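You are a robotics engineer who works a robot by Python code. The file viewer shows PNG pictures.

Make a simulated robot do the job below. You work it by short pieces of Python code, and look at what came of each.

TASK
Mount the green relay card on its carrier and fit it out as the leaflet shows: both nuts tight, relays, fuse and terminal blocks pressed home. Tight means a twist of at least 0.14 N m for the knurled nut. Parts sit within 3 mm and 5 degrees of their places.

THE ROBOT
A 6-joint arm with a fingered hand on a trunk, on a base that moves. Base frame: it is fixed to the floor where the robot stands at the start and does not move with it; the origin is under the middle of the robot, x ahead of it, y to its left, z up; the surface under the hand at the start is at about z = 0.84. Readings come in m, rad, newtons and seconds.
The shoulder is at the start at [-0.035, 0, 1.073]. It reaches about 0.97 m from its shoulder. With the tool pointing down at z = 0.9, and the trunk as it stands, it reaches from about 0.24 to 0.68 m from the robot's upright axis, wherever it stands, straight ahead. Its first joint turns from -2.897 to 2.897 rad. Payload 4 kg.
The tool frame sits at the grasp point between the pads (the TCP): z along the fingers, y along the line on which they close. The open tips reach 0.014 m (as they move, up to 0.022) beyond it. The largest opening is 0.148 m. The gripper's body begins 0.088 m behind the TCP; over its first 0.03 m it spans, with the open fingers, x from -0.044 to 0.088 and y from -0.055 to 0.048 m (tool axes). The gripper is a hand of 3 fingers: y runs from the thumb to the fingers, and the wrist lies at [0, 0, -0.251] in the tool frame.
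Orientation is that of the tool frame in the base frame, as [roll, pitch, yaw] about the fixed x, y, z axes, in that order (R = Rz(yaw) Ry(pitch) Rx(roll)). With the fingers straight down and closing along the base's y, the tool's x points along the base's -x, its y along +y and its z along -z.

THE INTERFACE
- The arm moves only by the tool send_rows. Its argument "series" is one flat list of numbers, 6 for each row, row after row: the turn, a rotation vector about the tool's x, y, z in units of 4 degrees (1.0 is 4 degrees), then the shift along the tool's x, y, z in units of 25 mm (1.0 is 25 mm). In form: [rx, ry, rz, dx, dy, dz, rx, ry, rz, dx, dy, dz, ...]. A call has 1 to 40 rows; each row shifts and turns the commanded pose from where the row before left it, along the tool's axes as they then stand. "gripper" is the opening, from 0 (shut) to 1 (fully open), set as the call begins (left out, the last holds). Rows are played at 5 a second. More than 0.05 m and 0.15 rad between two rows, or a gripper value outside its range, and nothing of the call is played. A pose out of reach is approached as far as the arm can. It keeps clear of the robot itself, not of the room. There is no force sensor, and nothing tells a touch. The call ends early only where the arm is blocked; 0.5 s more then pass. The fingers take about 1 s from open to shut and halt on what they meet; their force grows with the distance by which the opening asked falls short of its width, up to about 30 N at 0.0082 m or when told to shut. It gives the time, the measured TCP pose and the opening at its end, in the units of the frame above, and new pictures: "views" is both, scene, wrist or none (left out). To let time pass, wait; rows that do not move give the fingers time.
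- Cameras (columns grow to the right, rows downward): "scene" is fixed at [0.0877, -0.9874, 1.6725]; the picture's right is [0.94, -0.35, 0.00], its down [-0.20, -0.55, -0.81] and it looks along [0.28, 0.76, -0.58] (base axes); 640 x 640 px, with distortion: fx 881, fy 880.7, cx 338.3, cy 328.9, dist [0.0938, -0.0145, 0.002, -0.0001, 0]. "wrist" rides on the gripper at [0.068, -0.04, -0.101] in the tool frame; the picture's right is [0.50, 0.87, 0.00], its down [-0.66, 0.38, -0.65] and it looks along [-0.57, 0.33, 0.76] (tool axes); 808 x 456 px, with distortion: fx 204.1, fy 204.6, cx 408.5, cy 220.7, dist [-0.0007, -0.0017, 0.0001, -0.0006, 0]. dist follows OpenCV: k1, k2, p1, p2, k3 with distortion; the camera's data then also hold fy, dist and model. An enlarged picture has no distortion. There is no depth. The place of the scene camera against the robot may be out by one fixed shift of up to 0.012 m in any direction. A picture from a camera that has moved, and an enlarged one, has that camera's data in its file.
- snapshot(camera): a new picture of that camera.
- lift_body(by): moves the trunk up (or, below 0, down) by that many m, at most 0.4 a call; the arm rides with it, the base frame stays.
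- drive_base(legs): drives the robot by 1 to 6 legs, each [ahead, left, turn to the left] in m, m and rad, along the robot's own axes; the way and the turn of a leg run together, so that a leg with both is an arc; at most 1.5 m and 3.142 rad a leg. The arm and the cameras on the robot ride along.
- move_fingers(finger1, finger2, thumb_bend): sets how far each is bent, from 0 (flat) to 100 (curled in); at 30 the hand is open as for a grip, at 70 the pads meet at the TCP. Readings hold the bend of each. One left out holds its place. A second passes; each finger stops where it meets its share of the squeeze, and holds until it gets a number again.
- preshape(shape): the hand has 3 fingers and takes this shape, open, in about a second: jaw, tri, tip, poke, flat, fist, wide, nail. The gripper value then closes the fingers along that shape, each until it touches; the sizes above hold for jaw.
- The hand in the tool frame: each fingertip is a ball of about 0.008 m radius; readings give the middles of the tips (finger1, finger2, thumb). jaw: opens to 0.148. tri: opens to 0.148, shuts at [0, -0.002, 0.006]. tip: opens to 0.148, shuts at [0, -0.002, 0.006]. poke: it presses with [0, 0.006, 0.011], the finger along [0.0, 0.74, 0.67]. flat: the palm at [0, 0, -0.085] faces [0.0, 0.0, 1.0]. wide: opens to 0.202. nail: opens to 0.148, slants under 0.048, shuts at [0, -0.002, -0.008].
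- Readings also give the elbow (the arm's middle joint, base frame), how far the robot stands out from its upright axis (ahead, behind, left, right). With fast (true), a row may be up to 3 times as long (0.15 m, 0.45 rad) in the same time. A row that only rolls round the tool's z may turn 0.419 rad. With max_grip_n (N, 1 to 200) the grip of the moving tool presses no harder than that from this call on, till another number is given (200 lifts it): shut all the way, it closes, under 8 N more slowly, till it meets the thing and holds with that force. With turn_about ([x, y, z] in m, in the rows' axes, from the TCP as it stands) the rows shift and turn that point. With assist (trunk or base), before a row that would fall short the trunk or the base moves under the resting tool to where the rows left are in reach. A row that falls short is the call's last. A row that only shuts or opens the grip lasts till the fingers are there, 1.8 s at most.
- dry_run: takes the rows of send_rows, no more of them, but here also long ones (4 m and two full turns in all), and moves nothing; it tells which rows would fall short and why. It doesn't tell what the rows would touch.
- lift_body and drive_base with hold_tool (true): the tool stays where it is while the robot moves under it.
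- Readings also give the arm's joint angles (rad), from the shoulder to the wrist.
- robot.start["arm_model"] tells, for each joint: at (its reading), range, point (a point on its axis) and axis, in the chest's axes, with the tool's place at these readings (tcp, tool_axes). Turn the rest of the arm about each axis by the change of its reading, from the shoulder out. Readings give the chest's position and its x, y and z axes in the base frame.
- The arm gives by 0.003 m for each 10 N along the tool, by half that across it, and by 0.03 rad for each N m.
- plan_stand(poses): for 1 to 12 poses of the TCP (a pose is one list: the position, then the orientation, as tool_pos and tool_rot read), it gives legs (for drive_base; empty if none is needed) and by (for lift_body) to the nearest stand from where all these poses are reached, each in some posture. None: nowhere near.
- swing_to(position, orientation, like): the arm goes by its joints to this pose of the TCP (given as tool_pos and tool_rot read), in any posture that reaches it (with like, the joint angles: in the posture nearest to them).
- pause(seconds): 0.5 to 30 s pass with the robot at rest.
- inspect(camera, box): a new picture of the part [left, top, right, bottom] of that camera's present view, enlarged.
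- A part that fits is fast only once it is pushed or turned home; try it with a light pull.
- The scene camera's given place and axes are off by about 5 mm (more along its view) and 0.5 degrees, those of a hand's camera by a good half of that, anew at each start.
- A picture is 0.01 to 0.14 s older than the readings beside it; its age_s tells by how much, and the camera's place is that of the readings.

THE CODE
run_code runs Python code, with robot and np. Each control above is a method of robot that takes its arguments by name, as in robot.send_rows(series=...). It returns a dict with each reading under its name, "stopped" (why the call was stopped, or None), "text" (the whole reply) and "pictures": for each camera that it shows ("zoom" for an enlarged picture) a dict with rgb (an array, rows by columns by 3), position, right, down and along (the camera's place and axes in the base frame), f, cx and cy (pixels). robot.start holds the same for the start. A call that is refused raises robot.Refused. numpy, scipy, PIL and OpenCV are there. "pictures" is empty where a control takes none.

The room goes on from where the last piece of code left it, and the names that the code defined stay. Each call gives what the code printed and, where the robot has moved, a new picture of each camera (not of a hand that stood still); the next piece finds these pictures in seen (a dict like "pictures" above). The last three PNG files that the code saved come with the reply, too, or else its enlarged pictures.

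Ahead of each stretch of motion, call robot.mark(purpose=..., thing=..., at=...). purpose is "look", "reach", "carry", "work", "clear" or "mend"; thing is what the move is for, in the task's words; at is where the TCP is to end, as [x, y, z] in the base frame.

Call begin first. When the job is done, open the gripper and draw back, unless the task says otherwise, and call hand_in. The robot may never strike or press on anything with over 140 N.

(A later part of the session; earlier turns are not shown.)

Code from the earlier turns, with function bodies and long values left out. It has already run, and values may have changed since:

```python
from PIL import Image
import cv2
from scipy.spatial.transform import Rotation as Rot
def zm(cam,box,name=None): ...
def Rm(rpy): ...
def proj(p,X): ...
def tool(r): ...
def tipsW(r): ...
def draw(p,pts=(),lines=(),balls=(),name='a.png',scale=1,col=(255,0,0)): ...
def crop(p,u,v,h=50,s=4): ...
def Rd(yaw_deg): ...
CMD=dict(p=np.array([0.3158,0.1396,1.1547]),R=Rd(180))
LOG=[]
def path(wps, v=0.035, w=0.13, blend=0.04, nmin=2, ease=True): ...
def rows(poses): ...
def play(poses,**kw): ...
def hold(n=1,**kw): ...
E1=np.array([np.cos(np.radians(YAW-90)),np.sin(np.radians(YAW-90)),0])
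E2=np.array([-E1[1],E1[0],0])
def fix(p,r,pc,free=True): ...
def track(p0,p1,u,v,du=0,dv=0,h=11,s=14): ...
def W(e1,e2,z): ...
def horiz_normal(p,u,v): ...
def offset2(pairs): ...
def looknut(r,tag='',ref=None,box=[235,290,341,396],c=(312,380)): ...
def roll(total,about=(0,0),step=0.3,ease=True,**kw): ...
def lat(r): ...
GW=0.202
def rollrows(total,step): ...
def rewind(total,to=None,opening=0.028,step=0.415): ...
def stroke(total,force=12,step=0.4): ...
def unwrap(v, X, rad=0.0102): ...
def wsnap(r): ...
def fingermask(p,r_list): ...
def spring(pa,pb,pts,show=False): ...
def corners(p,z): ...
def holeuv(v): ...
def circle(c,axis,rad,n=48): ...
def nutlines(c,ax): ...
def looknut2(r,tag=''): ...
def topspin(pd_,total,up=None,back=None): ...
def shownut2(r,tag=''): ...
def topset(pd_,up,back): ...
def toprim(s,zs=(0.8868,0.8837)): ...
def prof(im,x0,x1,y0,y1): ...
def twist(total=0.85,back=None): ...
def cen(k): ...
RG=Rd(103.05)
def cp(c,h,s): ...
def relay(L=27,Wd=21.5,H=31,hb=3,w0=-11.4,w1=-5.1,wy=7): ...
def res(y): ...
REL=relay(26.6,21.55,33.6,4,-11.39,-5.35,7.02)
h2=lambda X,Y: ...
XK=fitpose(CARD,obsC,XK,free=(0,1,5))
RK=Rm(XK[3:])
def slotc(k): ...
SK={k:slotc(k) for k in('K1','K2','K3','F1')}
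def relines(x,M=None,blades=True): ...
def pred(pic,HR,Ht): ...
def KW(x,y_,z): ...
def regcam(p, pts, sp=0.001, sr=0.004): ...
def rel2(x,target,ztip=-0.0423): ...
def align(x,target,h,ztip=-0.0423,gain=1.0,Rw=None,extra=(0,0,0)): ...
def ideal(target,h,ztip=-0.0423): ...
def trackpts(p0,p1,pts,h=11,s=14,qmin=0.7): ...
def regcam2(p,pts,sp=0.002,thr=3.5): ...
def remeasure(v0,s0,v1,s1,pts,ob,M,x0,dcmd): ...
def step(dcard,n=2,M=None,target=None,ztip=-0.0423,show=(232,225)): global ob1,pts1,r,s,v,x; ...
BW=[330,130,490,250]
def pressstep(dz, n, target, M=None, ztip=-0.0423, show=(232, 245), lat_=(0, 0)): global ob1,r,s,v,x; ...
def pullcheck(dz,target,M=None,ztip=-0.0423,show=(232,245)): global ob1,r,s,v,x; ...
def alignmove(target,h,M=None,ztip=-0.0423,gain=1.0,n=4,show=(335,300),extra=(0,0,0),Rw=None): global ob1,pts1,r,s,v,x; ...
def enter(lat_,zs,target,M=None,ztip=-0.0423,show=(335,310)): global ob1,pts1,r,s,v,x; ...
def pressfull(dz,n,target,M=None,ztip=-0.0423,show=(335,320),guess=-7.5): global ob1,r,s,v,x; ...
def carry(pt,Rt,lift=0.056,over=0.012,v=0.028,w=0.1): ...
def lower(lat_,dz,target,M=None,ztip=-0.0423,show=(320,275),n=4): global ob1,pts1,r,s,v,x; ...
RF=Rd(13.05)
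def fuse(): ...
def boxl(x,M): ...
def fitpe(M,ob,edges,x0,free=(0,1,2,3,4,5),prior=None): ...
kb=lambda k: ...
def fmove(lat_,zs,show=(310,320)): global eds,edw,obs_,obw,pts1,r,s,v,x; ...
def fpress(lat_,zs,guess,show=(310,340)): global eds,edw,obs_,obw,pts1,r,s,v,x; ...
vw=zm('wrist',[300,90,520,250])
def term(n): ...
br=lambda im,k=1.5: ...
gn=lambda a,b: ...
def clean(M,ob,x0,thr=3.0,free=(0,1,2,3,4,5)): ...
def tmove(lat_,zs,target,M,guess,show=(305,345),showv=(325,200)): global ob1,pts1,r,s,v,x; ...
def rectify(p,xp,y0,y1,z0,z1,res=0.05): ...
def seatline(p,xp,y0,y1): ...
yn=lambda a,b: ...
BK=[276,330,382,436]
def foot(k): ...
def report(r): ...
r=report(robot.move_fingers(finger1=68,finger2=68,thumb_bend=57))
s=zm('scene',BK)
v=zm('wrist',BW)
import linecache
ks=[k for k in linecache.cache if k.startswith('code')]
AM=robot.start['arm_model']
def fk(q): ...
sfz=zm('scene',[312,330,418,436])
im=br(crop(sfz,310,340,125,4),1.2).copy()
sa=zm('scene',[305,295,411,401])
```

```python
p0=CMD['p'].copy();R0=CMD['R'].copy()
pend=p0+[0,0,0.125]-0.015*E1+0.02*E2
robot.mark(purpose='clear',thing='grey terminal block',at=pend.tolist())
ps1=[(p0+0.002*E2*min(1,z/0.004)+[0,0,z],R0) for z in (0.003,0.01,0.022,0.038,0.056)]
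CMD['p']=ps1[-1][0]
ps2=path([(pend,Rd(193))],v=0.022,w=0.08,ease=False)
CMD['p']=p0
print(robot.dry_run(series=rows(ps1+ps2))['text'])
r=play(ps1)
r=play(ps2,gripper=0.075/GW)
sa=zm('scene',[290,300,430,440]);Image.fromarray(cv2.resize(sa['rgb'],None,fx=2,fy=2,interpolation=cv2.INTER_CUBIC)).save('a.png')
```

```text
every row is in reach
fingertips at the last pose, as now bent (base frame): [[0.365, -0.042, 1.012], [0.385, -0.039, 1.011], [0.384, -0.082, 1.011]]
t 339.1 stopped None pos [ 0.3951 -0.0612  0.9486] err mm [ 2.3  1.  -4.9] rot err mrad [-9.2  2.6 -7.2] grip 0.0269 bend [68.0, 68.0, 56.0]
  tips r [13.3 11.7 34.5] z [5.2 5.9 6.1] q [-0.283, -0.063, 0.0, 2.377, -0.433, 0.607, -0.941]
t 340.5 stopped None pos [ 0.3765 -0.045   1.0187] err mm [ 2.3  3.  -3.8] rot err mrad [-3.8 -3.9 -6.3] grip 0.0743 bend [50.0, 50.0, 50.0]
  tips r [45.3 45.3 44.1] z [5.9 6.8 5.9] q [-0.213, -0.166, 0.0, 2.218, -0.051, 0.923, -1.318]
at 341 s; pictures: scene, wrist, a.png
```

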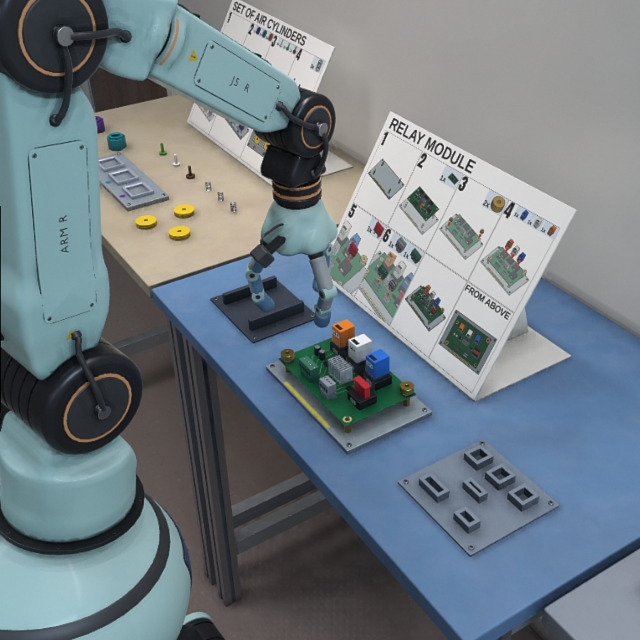

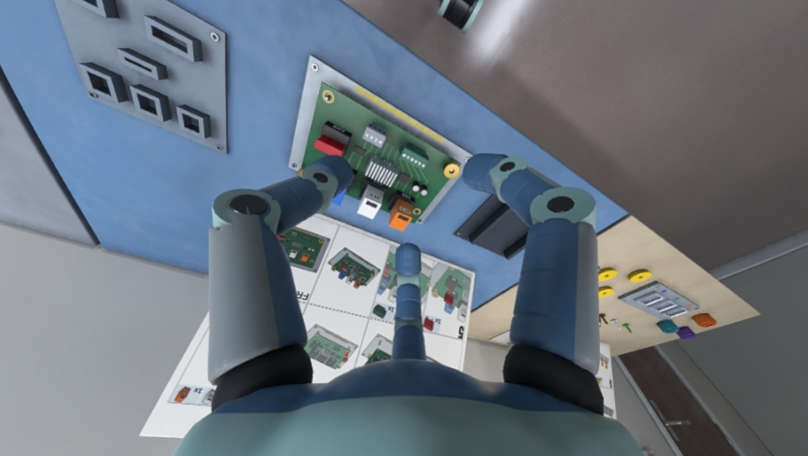

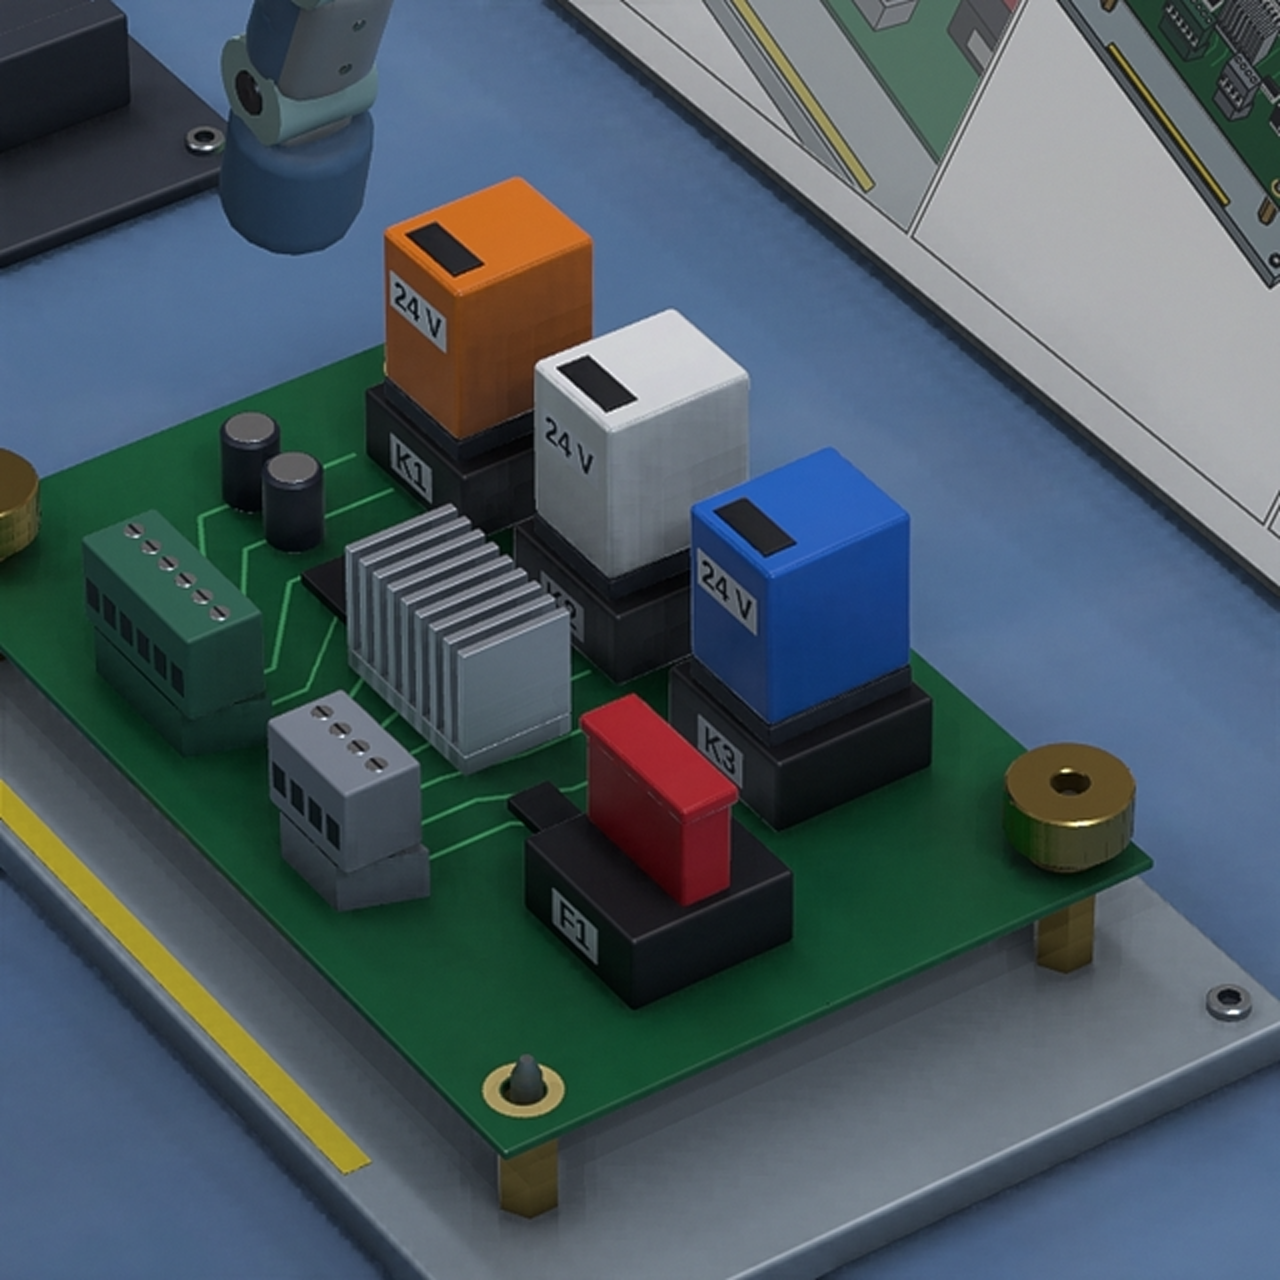

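```python
for k in SK: print(k,(RK.T@(SK[k]-XK[:3])*1000).round(2))
def zavg(box,n=4):
    ps=[zm('scene',box) for _ in range(n)];p=dict(ps[0]);p['rgb']=np.mean([q['rgb'].astype(float) for q in ps],0);return p
Z={}
for k in SK:
    c=proj(sa,SK[k]+[0,0,0.01])[0]
    u=290+(c[0]+0.5)*140/640;w=300+(c[1]+0.5)*140/640
    Z[k]=zavg([int(u-30),int(w-30),int(u+30),int(w+30)])
def gam(im): return (np.clip(im/255,0,1)**0.55*255).astype(np.uint8)
Image.fromarray(np.vstack([np.hstack([gam(Z['K1']['rgb']),gam(Z['K2']['rgb'])]),np.hstack([gam(Z['K3']['rgb']),gam(Z['F1']['rgb'])])])).save('a.png')
```

```text
K1 [29.93 50.41 14.5 ]
K2 [30.06  6.39 14.5 ]
K3 [ 30.25 -37.6   14.5 ]
F1 [-11.74 -59.84  14.5 ]
at 341 s; pictures: a.png
```

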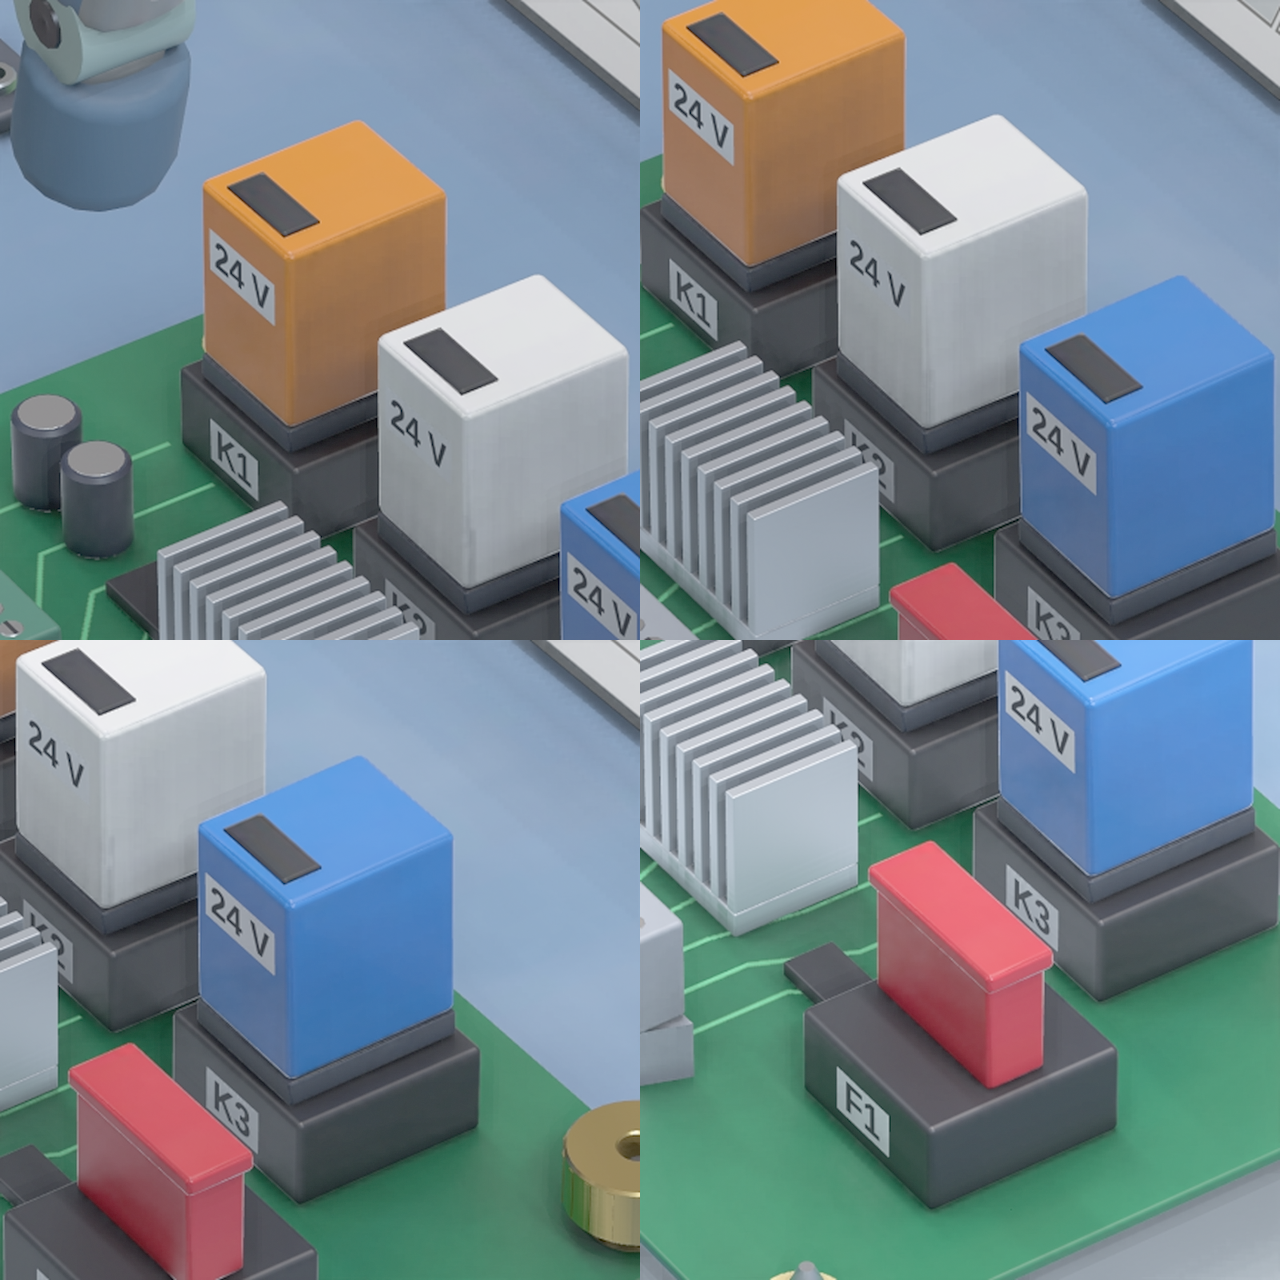

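```python
from scipy.ndimage import map_coordinates, gaussian_filter1d
def edgeoff(p,c,A,B,rng=0.9,t=(0.2,0.8)):
    A3,B3=c+RK@np.array(A)/1000,c+RK@np.array(B)/1000
    a,b=proj(p,np.array([A3,B3]));d=(b-a)/np.linalg.norm(b-a);n=np.array([-d[1],d[0]])
    sc_=p['f']/np.dot((A3+B3)/2-np.array(p['position']),np.array(p['along']))/1000
    ts=np.linspace(*t,40);os=np.arange(-rng*sc_,rng*sc_,0.1)
    P=a+ts[:,None,None]*(b-a)+os[None,:,None]*n
    prof=np.stack([map_coordinates(p['rgb'][...,i],[P[...,1],P[...,0]],order=1).mean(0) for i in range(3)],1)
    g=np.linalg.norm(gaussian_filter1d(prof,8,axis=0,order=1),axis=1);i=int(np.argmax(g))
    return os[i]/sc_,g[i]*10
L,Wd=13.3,10.775;H=33.2;S_=14.6
E={'sil_nl_hi':((-L,Wd,20),(-L,Wd,31)),'sil_nl_lo':((-L,Wd,6),(-L,Wd,17)),'sil_fr_hi':((L,-Wd,20),(L,-Wd,31)),
   'top_left':((-L,Wd,H),(L,Wd,H)),'top_far_a':((L,Wd,H),(L,0,H)),'top_far_b':((L,0,H),(L,-Wd,H)),
   'win_near':((-11.39,7,H+.2),(-11.39,-7,H+.2)),'win_far':((-5.35,7,H+.2),(-5.35,-7,H+.2)),'win_l':((-11.39,7.02,H+.2),(-5.35,7.02,H+.2)),'win_r':((-11.39,-7.02,H+.2),(-5.35,-7.02,H+.2)),
   'skirt_near_a':((-L,Wd,3.6),(-L,0,3.6)),'skirt_near_b':((-L,0,3.6),(-L,-Wd,3.6)),'skirt_right':((-L,-Wd,3.6),(-3,-Wd,3.6)),
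   'sock_nl':((-S_,S_,-2),(-S_,S_,-8)),'sock_foot_right':((-S_,-S_,-14.5),(-9,-S_,-14.5)),'sock_foot_near':((-S_,-9,-14.5),(-S_,-S_,-14.5))}
cs={k:SK['K2']+(SK['K1']-SK['K3'])/2*i for k,i in (('K1',1),('K2',0),('K3',-1))}
for e,(A,B) in E.items():
    o=[edgeoff(Z[k],cs[k],A,B) for k in ('K1','K2','K3')]
    print('%-16s'%e,' '.join('%6.2f(%4.1f)'%q for q in o),'  K1-K3 %.2f  K2-K3 %.2f'%(o[0][0]-o[2][0],o[1][0]-o[2][0]))
print()
c=SK['F1'];a,b=4.25,12.8
E={'body_nl':((-a,b,2),(-a,b,14)),'body_fr':((a,-b,2),(a,-b,14)),'body_nr':((-a,-b,2),(-a,-b,14)),
   'body_nl_lo':((-a,b,0),(-a,b,7)),'body_nl_hi':((-a,b,8),(-a,b,15)),'body_fr_lo':((a,-b,0),(a,-b,7)),'body_fr_hi':((a,-b,8),(a,-b,15)),
   'foot_near_a':((-a,b,0),(-a,0,0)),'foot_near_b':((-a,0,0),(-a,-b,0)),'foot_right':((-a,-b,0),(a,-b,0)),
   'top_far_a':((5.15,13.9,19.5),(5.15,0,19.5)),'top_far_b':((5.15,0,19.5),(5.15,-13.9,19.5)),'top_left':((-5.15,13.9,19.5),(5.15,13.9,19.5)),
   'sock_nl':((-S_,S_,-2),(-S_,S_,-13)),'sock_fr':((S_,-S_,-2),(S_,-S_,-13)),'sock_nr':((-S_,-S_,-2),(-S_,-S_,-13)),
   'sock_foot_near_a':((-S_,S_,-14.5),(-S_,0,-14.5)),'sock_foot_near_b':((-S_,0,-14.5),(-S_,-S_,-14.5)),'sock_foot_right':((-S_,-S_,-14.5),(S_,-S_,-14.5)),
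   'sock_top_far':((S_,-6,-0.5),(S_,-S_,-0.5)),'sock_top_left':((-S_,S_,-0.5),(-5,S_,-0.5))}
for e,(A,B) in E.items(): print('%-18s'%e,'%6.2f(%4.1f)'%edgeoff(Z['F1'],c,A,B,rng=1.3))
```

```text
sil_nl_hi          0.44(38.1)   0.19(52.1)  -0.03(15.3)   K1-K3 0.47  K2-K3 0.23
sil_nl_lo          0.43(25.7)   0.27(66.1)  -0.03(48.0)   K1-K3 0.46  K2-K3 0.30
sil_fr_hi         -0.12(34.7)  -0.03(19.5)  -0.69(28.4)   K1-K3 0.57  K2-K3 0.66
top_left           0.05(40.7)   0.04(75.3)   0.03(18.3)   K1-K3 0.02  K2-K3 0.01
top_far_a         -0.06(38.6)  -0.01(55.3)   0.38(16.7)   K1-K3 -0.44  K2-K3 -0.39
top_far_b         -0.11(40.8)   0.01(57.7)   0.35(18.4)   K1-K3 -0.46  K2-K3 -0.34
win_near          -0.21(66.1)  -0.13(114.7)   0.46(62.2)   K1-K3 -0.67  K2-K3 -0.59
win_far           -0.36(56.9)  -0.28(108.9)   0.26(48.3)   K1-K3 -0.62  K2-K3 -0.54
win_l             -0.25(53.4)  -0.41(103.8)  -0.36(48.8)   K1-K3 0.11  K2-K3 -0.05
win_r              0.09(65.5)  -0.19(114.0)  -0.19(58.2)   K1-K3 0.28  K2-K3 0.00
skirt_near_a      -0.42(25.1)  -0.38(38.9)  -0.20(28.1)   K1-K3 -0.22  K2-K3 -0.18
skirt_near_b      -0.47(29.3)  -0.35(42.2)  -0.17(42.0)   K1-K3 -0.30  K2-K3 -0.19
skirt_right       -0.22(21.7)  -0.33(37.8)  -0.42(22.9)   K1-K3 0.20  K2-K3 0.09
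sock_nl            0.01(15.4)   0.24(22.4)   0.10(27.1)   K1-K3 -0.09  K2-K3 0.13
sock_foot_right   -0.42(57.1)  -0.31( 6.3)  -0.14( 7.6)   K1-K3 -0.29  K2-K3 -0.17
sock_foot_near     0.21( 5.5)  -0.38( 6.6)  -0.39( 6.5)   K1-K3 0.60  K2-K3 0.01

body_nl             -0.13(26.0)
body_fr              0.08(41.1)
body_nr             -0.29( 8.7)
body_nl_lo          -0.14(28.5)
body_nl_hi          -0.12(30.0)
body_fr_lo           0.04(41.2)
body_fr_hi           0.11(49.7)
foot_near_a          0.03(14.1)
foot_near_b         -0.02(13.8)
foot_right          -0.02(31.7)
top_far_a            0.18(65.5)
top_far_b            0.14(57.1)
top_left             0.09(59.7)
sock_nl             -0.02(18.2)
sock_fr             -0.19(19.5)
sock_nr              0.02( 2.1)
sock_foot_near_a    -0.21( 8.3)
sock_foot_near_b    -0.24( 8.0)
sock_foot_right      0.38( 7.2)
sock_top_far        -0.03(15.7)
sock_top_left        0.07(17.5)
at 341 s; pictures: none, as the robot has not moved
```

```python
print(Rot.from_matrix(RG@Rd(103).T).as_rotvec(),Rot.from_matrix(RF@Rd(13).T).as_rotvec())
print([(rr['time'],rr['bend'],rr['fingertips']) for p,R_,rr in LOG if rr['time'] in (238.3,243.7,256.1,273.5,279.0)])
ERR=np.array([0.002,0.0015,-0.004])
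tg_read=np.array([0.4690,0.0136,0.9125]);tgt=tg_read-ERR
robot.mark(purpose='reach',thing='orange relay',at=tg_read.tolist())
ps=path([(tgt+[0,0,0.05]-0.004*E1,Rd(108)),(tgt+[0,0,0.024],RG)],v=0.028,w=0.14,ease=True,blend=0.02)
ps+=[(tgt+[0,0,z],RG) for z in (0.015,0.007,0.002,0)]
d=robot.dry_run(series=rows(ps));print(d['text'])
assert 'every row' in d['text']
r=play(ps)
BO=[315,305,375,365]
v=zm('wrist',BW);fix(v,r,CMD['p'],free=False);so0=zm('scene',BO)
xo=np.r_[SK['K1']+[0,0,0.0332],XK[3:]]
draw(v,lines=relines(xo),name='a.png',scale=2);draw(so0,lines=relines(xo),balls=[(t,0.008) for t in tipsW(r)],name='b.png')
R_,o_=tool(r);print('relay top in tool mm',(R_.T@(xo[:3]-o_)*1000).round(1))
```

```text
[ 0.     -0.      0.0009] [-0.     -0.      0.0009]
[(238.3, [71.0, 71.0, 57.0], [[0.0046, 0.0061, 0.0031], [-0.006, 0.0059, 0.0027], [0.0001, -0.0317, 0.0047]]), (243.7, [71.0, 71.0, 57.0], [[0.0046, 0.0061, 0.0031], [-0.0056, 0.006, 0.0036], [0.0003, -0.0301, 0.0049]]), (256.1, [71.0, 71.0, 56.0], [[0.0056, 0.0052, 0.004], [-0.006, 0.0047, 0.0044], [0.0, -0.0315, 0.0042]]), (273.5, [68.0, 67.0, 64.0], [[0.0088, 0.0098, 0.0074], [-0.008, 0.0105, 0.0069], [-0.0003, -0.0241, 0.0088]]), (279.0, [67.0, 67.0, 64.0], [[0.0079, 0.0099, 0.0061], [-0.008, 0.0101, 0.0074], [-0.0003, -0.023, 0.0078]])]
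every row is in reach
fingertips at the last pose, as now bent (base frame): [[0.483, 0.055, 0.905], [0.5, -0.021, 0.906], [0.425, 0.002, 0.905]]
t 344.3 stopped None pos [0.4674 0.0118 0.9121] err mm [ 0.4 -0.3 -4.4] rot err mrad [-8.2 -0.2 -8.6] grip 0.0743 bend [50.0, 50.0, 50.0]
  tips r [45.3 45.3 46.1] z [5.9 6.8 5.6] q [-0.236, 0.258, 0.0, 1.998, -0.07, 0.723, 0.297]
relay top in tool mm [  3.2 -11.9  -6.2]
at 344 s; pictures: scene, wrist, a.png, b.png
```

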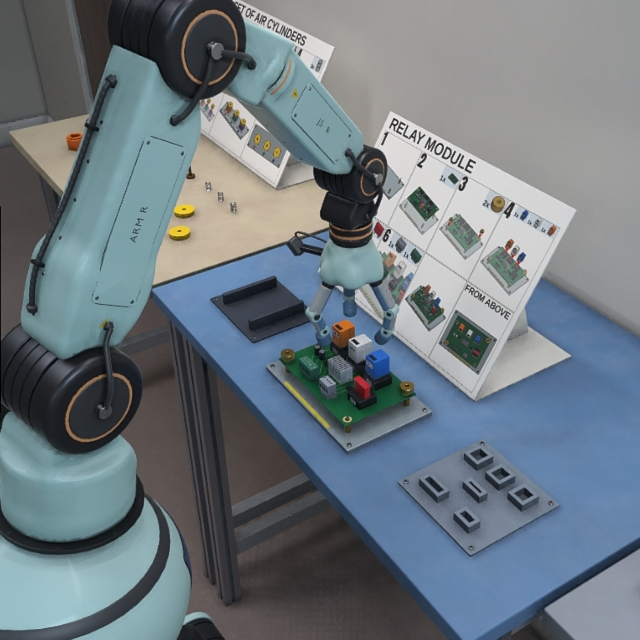

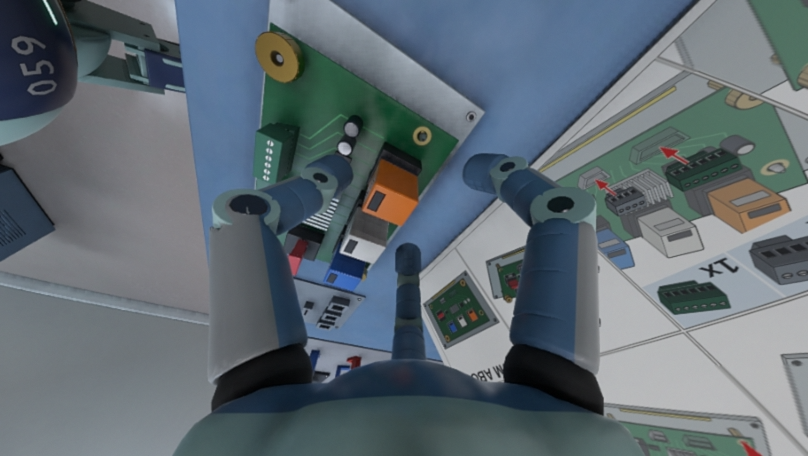

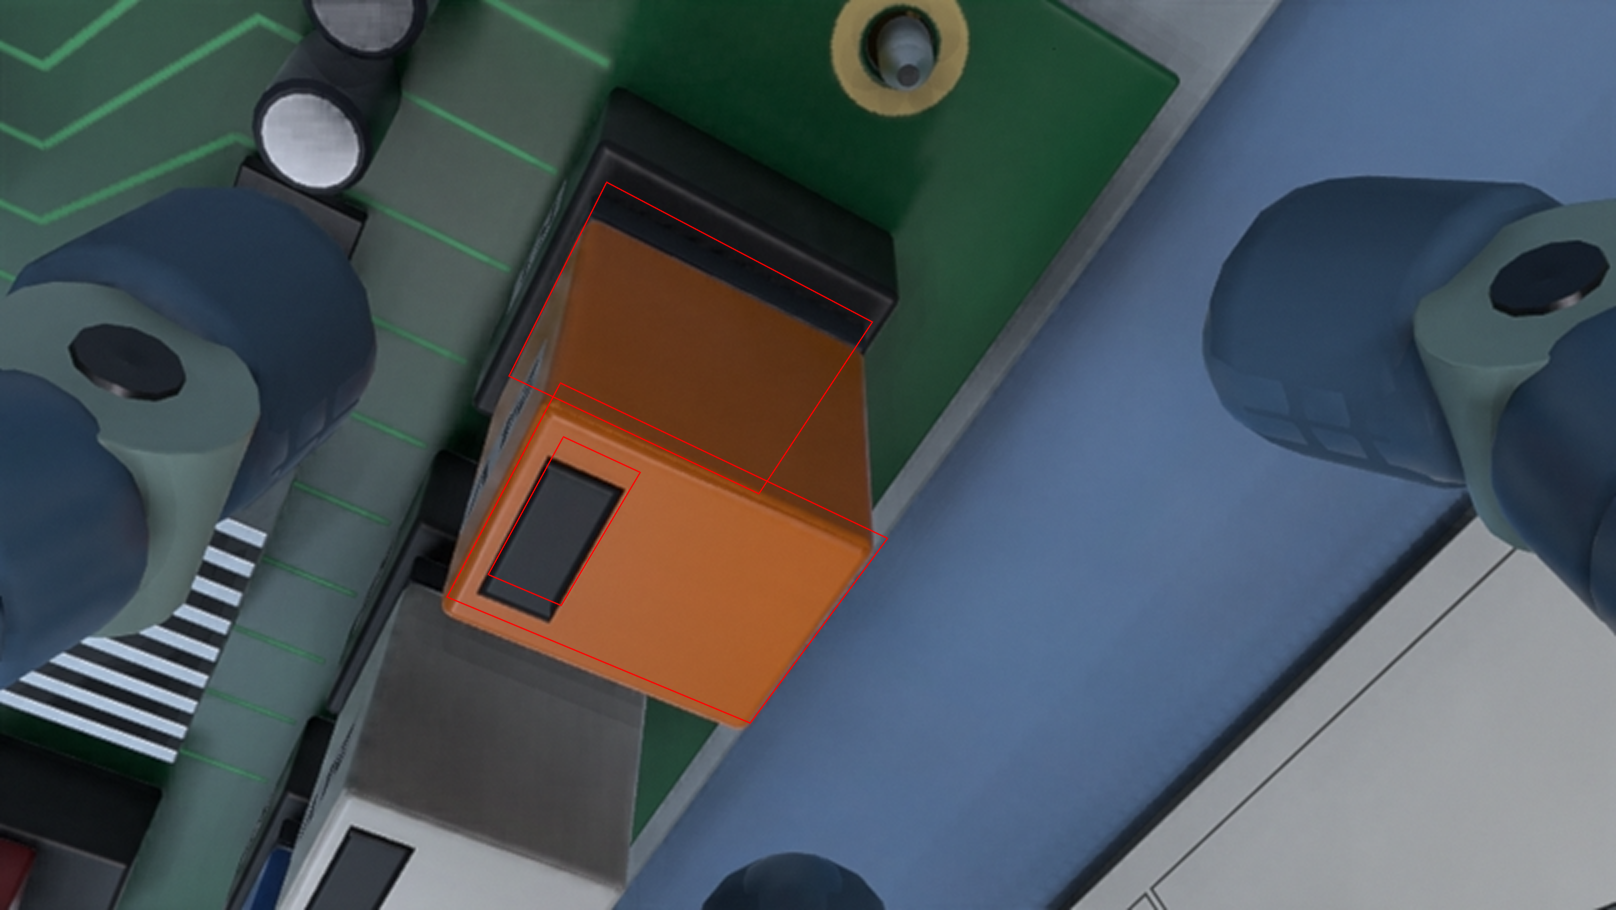

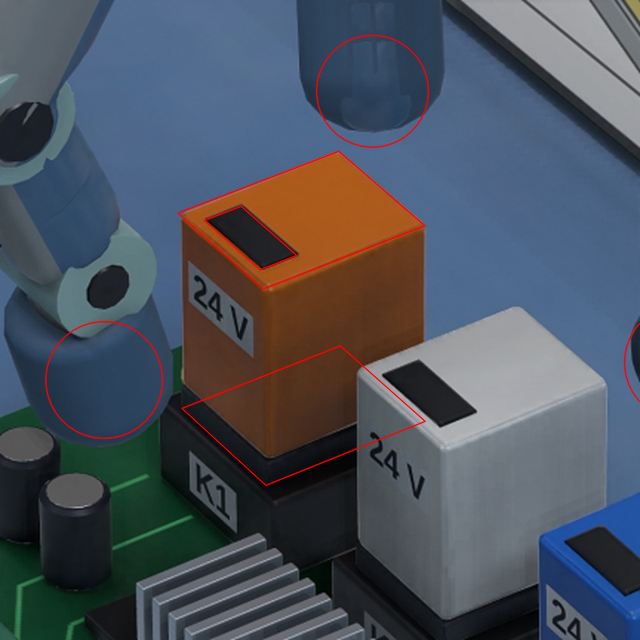

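```python
def relshift(p0,p1,pts,h=10,s_=14):
    out=[]
    for X in pts:
        u,w=proj(p0,X)[0];a,b,q=track(p0,p1,u,w,0,0,h=h,s=s_);out.append((round(a-u,1),round(b-w,1),round(q,2)))
    return out
Ro=Rm(xo[3:]);opts=[xo[:3]+Ro@REL[k] for k in ('wfr','wfl','mnr','bnr')]+[SK['K1']+RK@[-0.0146,0,-0.007]]
r=report(robot.move_fingers(finger1=74,finger2=74,thumb_bend=61));print(np.array(r['fingertips'])*1000)
so1=zm('scene',BO);print('px per mm z ~5.7',relshift(so0,so1,opts))
v=zm('wrist',BW)
Image.fromarray(br(so1['rgb'])).save('a.png');Image.fromarray(br(v['rgb'])).save('b.png')
```

```text
t 345.6 stopped None pos [0.4636 0.0108 0.9128] err mm [-3.4 -1.3 -3.7] rot err mrad [-9.7  6.6 -9.6] grip 0.0253 bend [63.0, 66.0, 61.0]
  tips r [20.5 14.4 26. ] z [7.6 6.5 5.8] q [-0.236, 0.257, 0.0, 2.002, -0.066, 0.73, 0.297]
[[ 17.7  10.3   7.6]
 [-12.9   6.5   6.5]
 [ -0.8 -26.    5.8]]
px per mm z ~5.7 [(np.float64(12.8), np.float64(-14.0), np.float32(0.98)), (np.float64(13.0), np.float64(-12.3), np.float32(1.0)), (np.float64(3.0), np.float64(-10.8), np.float32(0.95)), (np.float64(2.4), np.float64(-9.0), np.float32(0.63)), (np.float64(0.0), np.float64(0.3), np.float32(0.98))]
at 346 s; pictures: scene, wrist, a.png, b.png
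```

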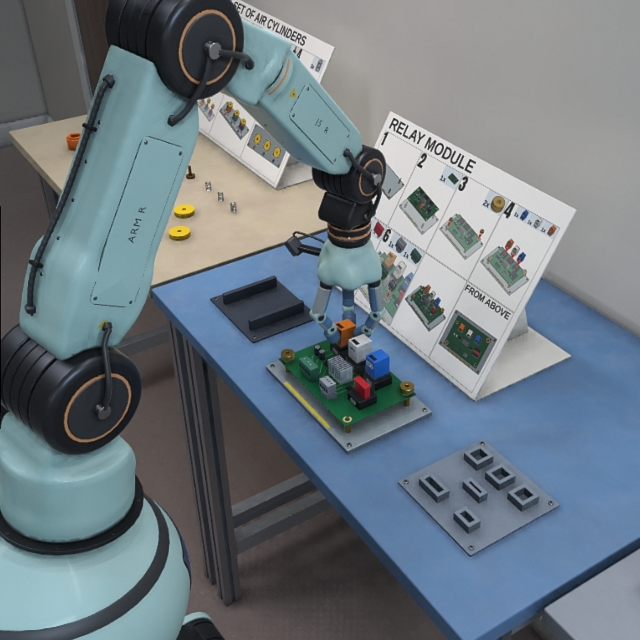

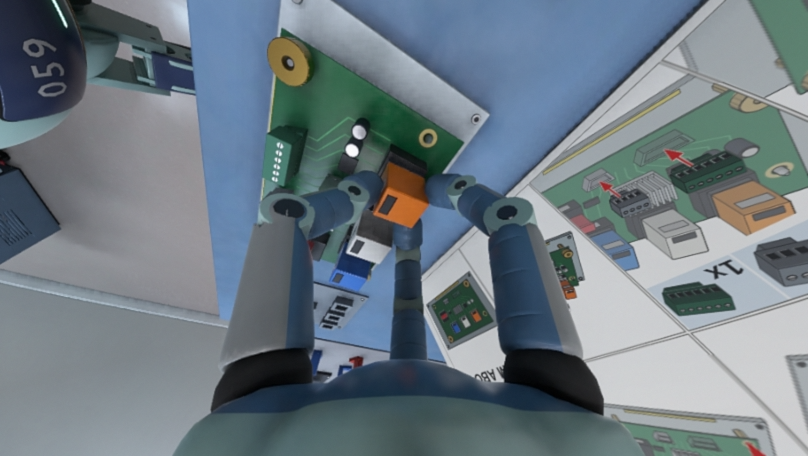

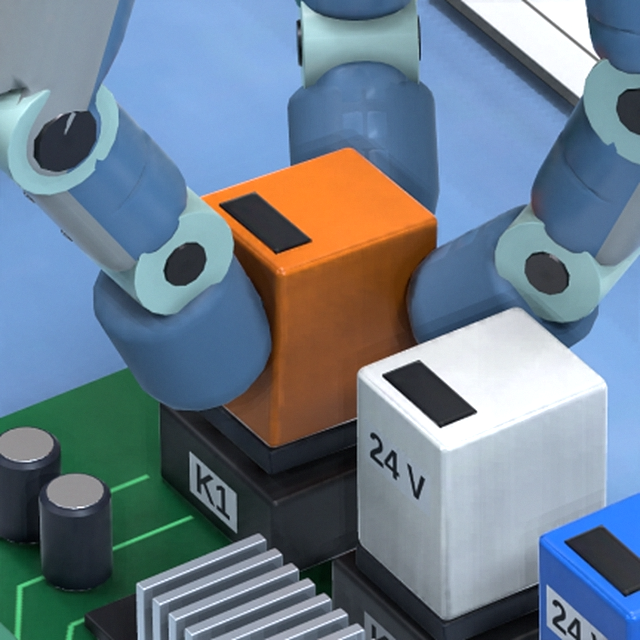

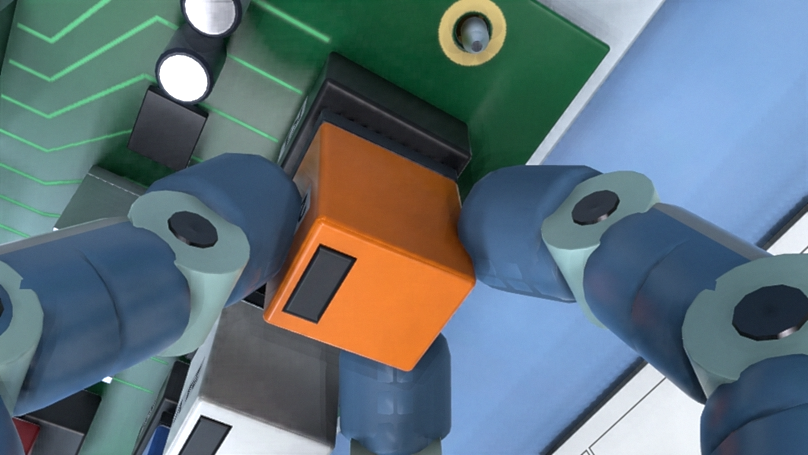

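```python
q=robot.snapshot(camera='wrist');print(q['text'])
print(r['text'])
so2=zm('scene',BO);print(relshift(so0,so2,opts,s_=20))
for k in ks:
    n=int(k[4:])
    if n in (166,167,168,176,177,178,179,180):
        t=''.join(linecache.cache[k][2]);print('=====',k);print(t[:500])
```

```text
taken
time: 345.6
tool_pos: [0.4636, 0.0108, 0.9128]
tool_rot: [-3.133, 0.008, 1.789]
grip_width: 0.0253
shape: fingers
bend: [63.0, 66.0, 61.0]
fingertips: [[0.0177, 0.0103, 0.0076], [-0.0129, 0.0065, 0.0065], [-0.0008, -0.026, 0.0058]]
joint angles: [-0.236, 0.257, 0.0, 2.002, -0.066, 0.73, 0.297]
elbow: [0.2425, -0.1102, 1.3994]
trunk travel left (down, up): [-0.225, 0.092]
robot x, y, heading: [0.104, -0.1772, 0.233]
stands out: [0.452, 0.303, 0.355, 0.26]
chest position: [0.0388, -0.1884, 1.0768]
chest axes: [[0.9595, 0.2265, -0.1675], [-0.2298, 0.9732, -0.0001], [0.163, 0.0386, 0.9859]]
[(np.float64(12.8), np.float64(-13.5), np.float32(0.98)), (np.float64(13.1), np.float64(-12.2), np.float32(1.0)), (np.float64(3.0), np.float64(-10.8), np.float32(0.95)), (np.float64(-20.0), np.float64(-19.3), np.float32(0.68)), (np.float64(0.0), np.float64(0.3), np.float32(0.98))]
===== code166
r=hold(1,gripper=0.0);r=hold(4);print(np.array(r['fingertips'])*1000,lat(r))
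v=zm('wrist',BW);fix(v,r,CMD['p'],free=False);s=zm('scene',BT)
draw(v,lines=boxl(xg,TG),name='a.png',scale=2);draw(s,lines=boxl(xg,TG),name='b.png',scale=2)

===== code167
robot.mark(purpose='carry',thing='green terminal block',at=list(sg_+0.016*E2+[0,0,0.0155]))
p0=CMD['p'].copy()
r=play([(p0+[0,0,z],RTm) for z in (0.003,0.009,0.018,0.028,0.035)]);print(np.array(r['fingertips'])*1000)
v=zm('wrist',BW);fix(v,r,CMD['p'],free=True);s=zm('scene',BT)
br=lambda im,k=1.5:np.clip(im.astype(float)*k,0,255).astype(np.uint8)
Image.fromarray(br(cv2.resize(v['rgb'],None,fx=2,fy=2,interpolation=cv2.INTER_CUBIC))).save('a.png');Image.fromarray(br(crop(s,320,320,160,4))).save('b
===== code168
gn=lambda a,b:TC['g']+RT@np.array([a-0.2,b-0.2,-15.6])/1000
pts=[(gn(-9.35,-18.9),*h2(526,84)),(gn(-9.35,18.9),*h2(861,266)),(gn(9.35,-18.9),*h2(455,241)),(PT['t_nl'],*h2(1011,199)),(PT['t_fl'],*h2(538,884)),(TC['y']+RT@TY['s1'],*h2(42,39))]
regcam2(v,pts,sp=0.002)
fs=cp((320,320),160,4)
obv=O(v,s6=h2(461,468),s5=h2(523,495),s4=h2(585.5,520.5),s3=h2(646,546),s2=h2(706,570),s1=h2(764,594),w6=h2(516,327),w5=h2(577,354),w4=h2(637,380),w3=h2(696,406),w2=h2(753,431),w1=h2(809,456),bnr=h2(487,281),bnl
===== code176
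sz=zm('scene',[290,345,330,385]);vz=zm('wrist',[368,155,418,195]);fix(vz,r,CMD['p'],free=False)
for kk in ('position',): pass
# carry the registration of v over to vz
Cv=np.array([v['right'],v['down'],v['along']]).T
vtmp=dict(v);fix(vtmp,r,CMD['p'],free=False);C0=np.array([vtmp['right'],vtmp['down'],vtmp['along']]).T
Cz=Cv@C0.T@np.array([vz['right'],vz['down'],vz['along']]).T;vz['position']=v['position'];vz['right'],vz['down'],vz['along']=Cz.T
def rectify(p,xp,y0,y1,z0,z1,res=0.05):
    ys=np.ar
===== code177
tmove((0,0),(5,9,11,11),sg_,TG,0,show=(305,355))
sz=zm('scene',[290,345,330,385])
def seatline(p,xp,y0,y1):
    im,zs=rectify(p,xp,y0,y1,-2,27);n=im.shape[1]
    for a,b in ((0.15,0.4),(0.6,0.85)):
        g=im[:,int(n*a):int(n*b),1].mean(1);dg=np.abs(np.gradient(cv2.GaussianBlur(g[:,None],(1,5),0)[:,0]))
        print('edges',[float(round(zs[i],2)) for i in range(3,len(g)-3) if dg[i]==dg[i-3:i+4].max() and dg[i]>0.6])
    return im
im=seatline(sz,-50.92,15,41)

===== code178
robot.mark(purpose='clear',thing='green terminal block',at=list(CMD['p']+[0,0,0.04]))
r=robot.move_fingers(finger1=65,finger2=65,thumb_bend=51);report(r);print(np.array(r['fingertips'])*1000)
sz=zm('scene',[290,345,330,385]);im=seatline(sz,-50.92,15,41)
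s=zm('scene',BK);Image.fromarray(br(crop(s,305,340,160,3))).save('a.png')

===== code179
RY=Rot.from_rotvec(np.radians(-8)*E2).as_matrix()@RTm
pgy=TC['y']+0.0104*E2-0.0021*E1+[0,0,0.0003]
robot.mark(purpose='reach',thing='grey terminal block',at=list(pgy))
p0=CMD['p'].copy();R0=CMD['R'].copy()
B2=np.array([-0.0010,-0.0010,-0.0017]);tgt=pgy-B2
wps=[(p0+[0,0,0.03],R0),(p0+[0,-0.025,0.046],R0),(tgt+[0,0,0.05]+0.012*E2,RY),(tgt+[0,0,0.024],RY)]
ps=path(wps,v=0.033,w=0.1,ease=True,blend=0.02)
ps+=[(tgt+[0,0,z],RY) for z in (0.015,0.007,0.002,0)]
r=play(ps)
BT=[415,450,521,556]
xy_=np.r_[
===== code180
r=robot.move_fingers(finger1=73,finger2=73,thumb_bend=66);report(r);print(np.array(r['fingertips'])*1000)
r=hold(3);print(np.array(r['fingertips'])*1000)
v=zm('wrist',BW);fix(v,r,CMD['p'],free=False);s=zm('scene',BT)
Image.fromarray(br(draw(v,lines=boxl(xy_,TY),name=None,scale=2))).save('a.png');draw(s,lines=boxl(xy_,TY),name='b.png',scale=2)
at 346 s; pictures: 707_zoom.png
```

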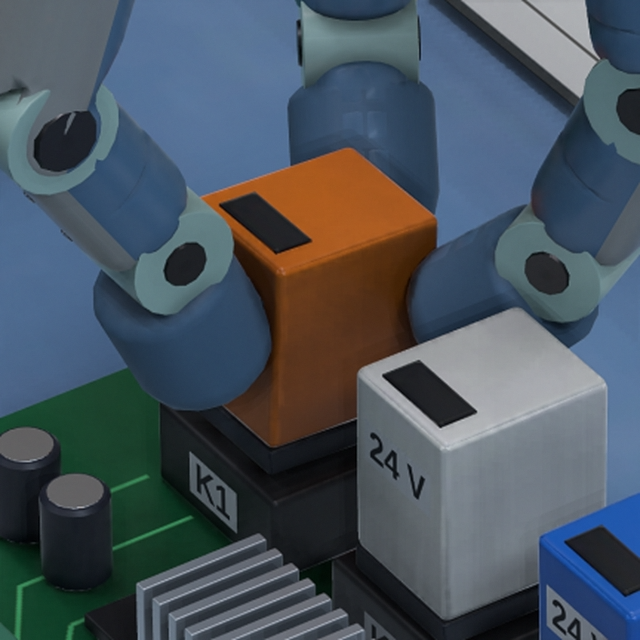

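```python
robot.mark(purpose='mend',thing='orange relay',at=tg_read.tolist())
r=report(robot.move_fingers(finger1=74,finger2=74,thumb_bend=57));print(np.array(r['fingertips'])*1000)
so2=zm('scene',BO);print([tuple(map(float,q)) for q in relshift(so0,so2,opts,s_=16)])
v=zm('wrist',BW)
Image.fromarray(br(so2['rgb'])).save('a.png');Image.fromarray(br(v['rgb'])).save('b.png')
```

```text
t 346.8 stopped None pos [0.4697 0.0118 0.9116] err mm [ 2.7 -0.3 -4.9] rot err mrad [-6.  -5.1 -7.5] grip 0.0304 bend [72.0, 71.0, 53.0]
  tips r [ 4.9  8.3 43. ] z [2.3 4.3 8.2] q [-0.234, 0.26, 0.0, 1.997, -0.07, 0.721, 0.295]
[[  4.6   1.6   2.3]
 [ -7.9   2.4   4.3]
 [  0.2 -43.    8.2]]
[(-16.0, -0.2, 0.2199999988079071), (-14.2, 11.1, 0.7300000190734863), (-8.4, -3.0, 0.9399999976158142), (-5.5, -2.5, 0.7699999809265137), (-0.1, 0.5, 0.9800000190734863)]
at 347 s; pictures: scene, wrist, a.png, b.png
```

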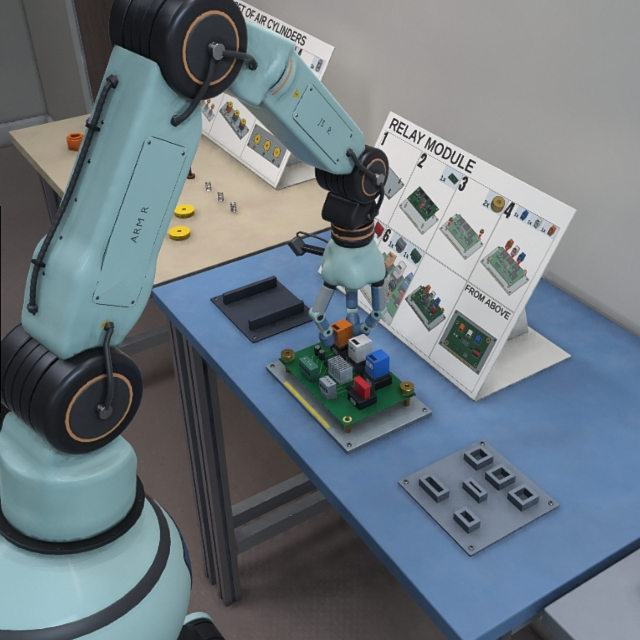

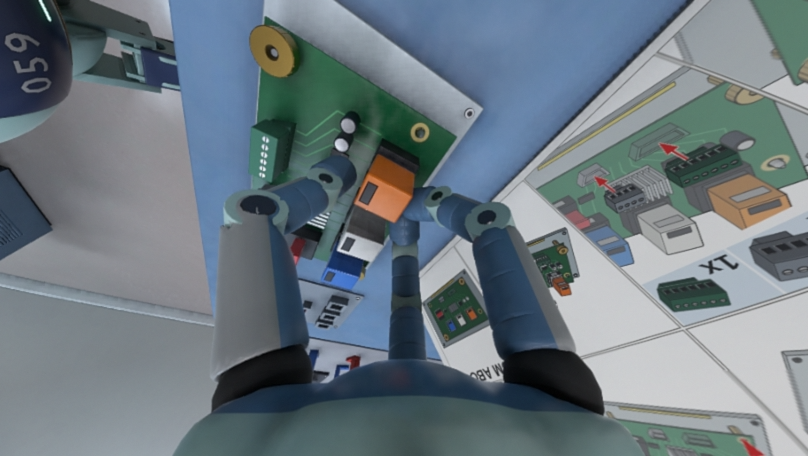

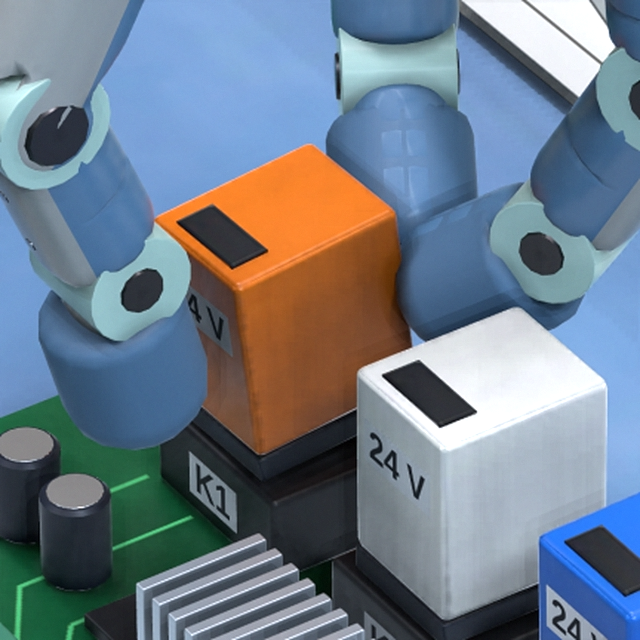

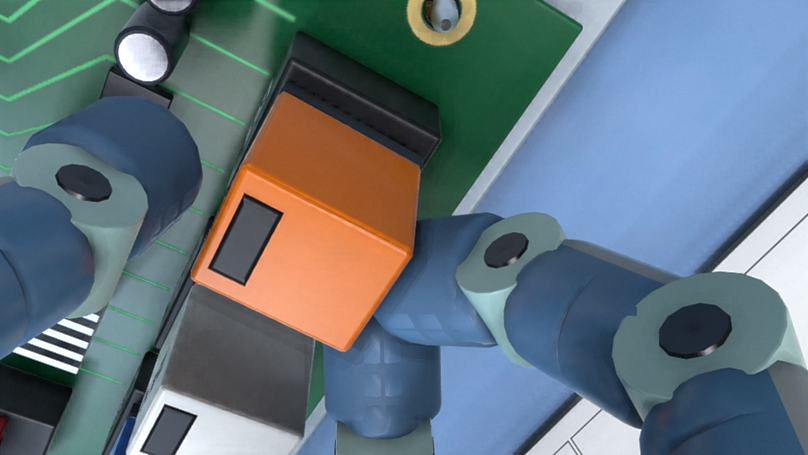

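```python
r=hold(1,gripper=0.0);r=hold(3);print(np.array(r['fingertips'])*1000)
so2=zm('scene',BO);print([tuple(map(float,q)) for q in relshift(so0,so2,opts,s_=20)])
v=zm('wrist',BW);fix(v,r,CMD['p'],free=False)
Image.fromarray(br(so2['rgb'])).save('a.png');Image.fromarray(br(cv2.resize(v['rgb'],None,fx=2,fy=2,interpolation=cv2.INTER_CUBIC),1.3)).save('b.png')
```

```text
t 348.5 stopped None pos [0.4683 0.0126 0.9107] err mm [ 1.3  0.5 -5.8] rot err mrad [-7.7 -2.4 -7.6] grip 0.0288 bend [71.0, 71.0, 56.0]
  tips r [ 7.   7.1 32.1] z [4.  3.5 5.4] q [-0.234, 0.262, 0.0, 2.0, -0.068, 0.719, 0.295]
t 349.1 stopped None pos [0.4683 0.0125 0.9107] err mm [ 1.3  0.4 -5.8] rot err mrad [-7.7 -2.4 -7.6] grip 0.0287 bend [71.0, 71.0, 56.0]
  tips r [ 7.   7.1 32.1] z [4.  3.5 5.4] q [-0.234, 0.262, 0.0, 2.0, -0.068, 0.719, 0.295]
[[  5.1   4.8   4. ]
 [ -4.7   5.3   3.5]
 [  0.1 -32.1   5.4]]
[(-14.7, -11.0, 0.9900000095367432), (-13.0, -8.0, 1.0), (-5.1, -8.8, 0.9599999785423279), (-20.0, -16.9, 0.6299999952316284), (0.1, -0.0, 1.0)]
at 349 s; pictures: scene, wrist, a.png, b.png
```

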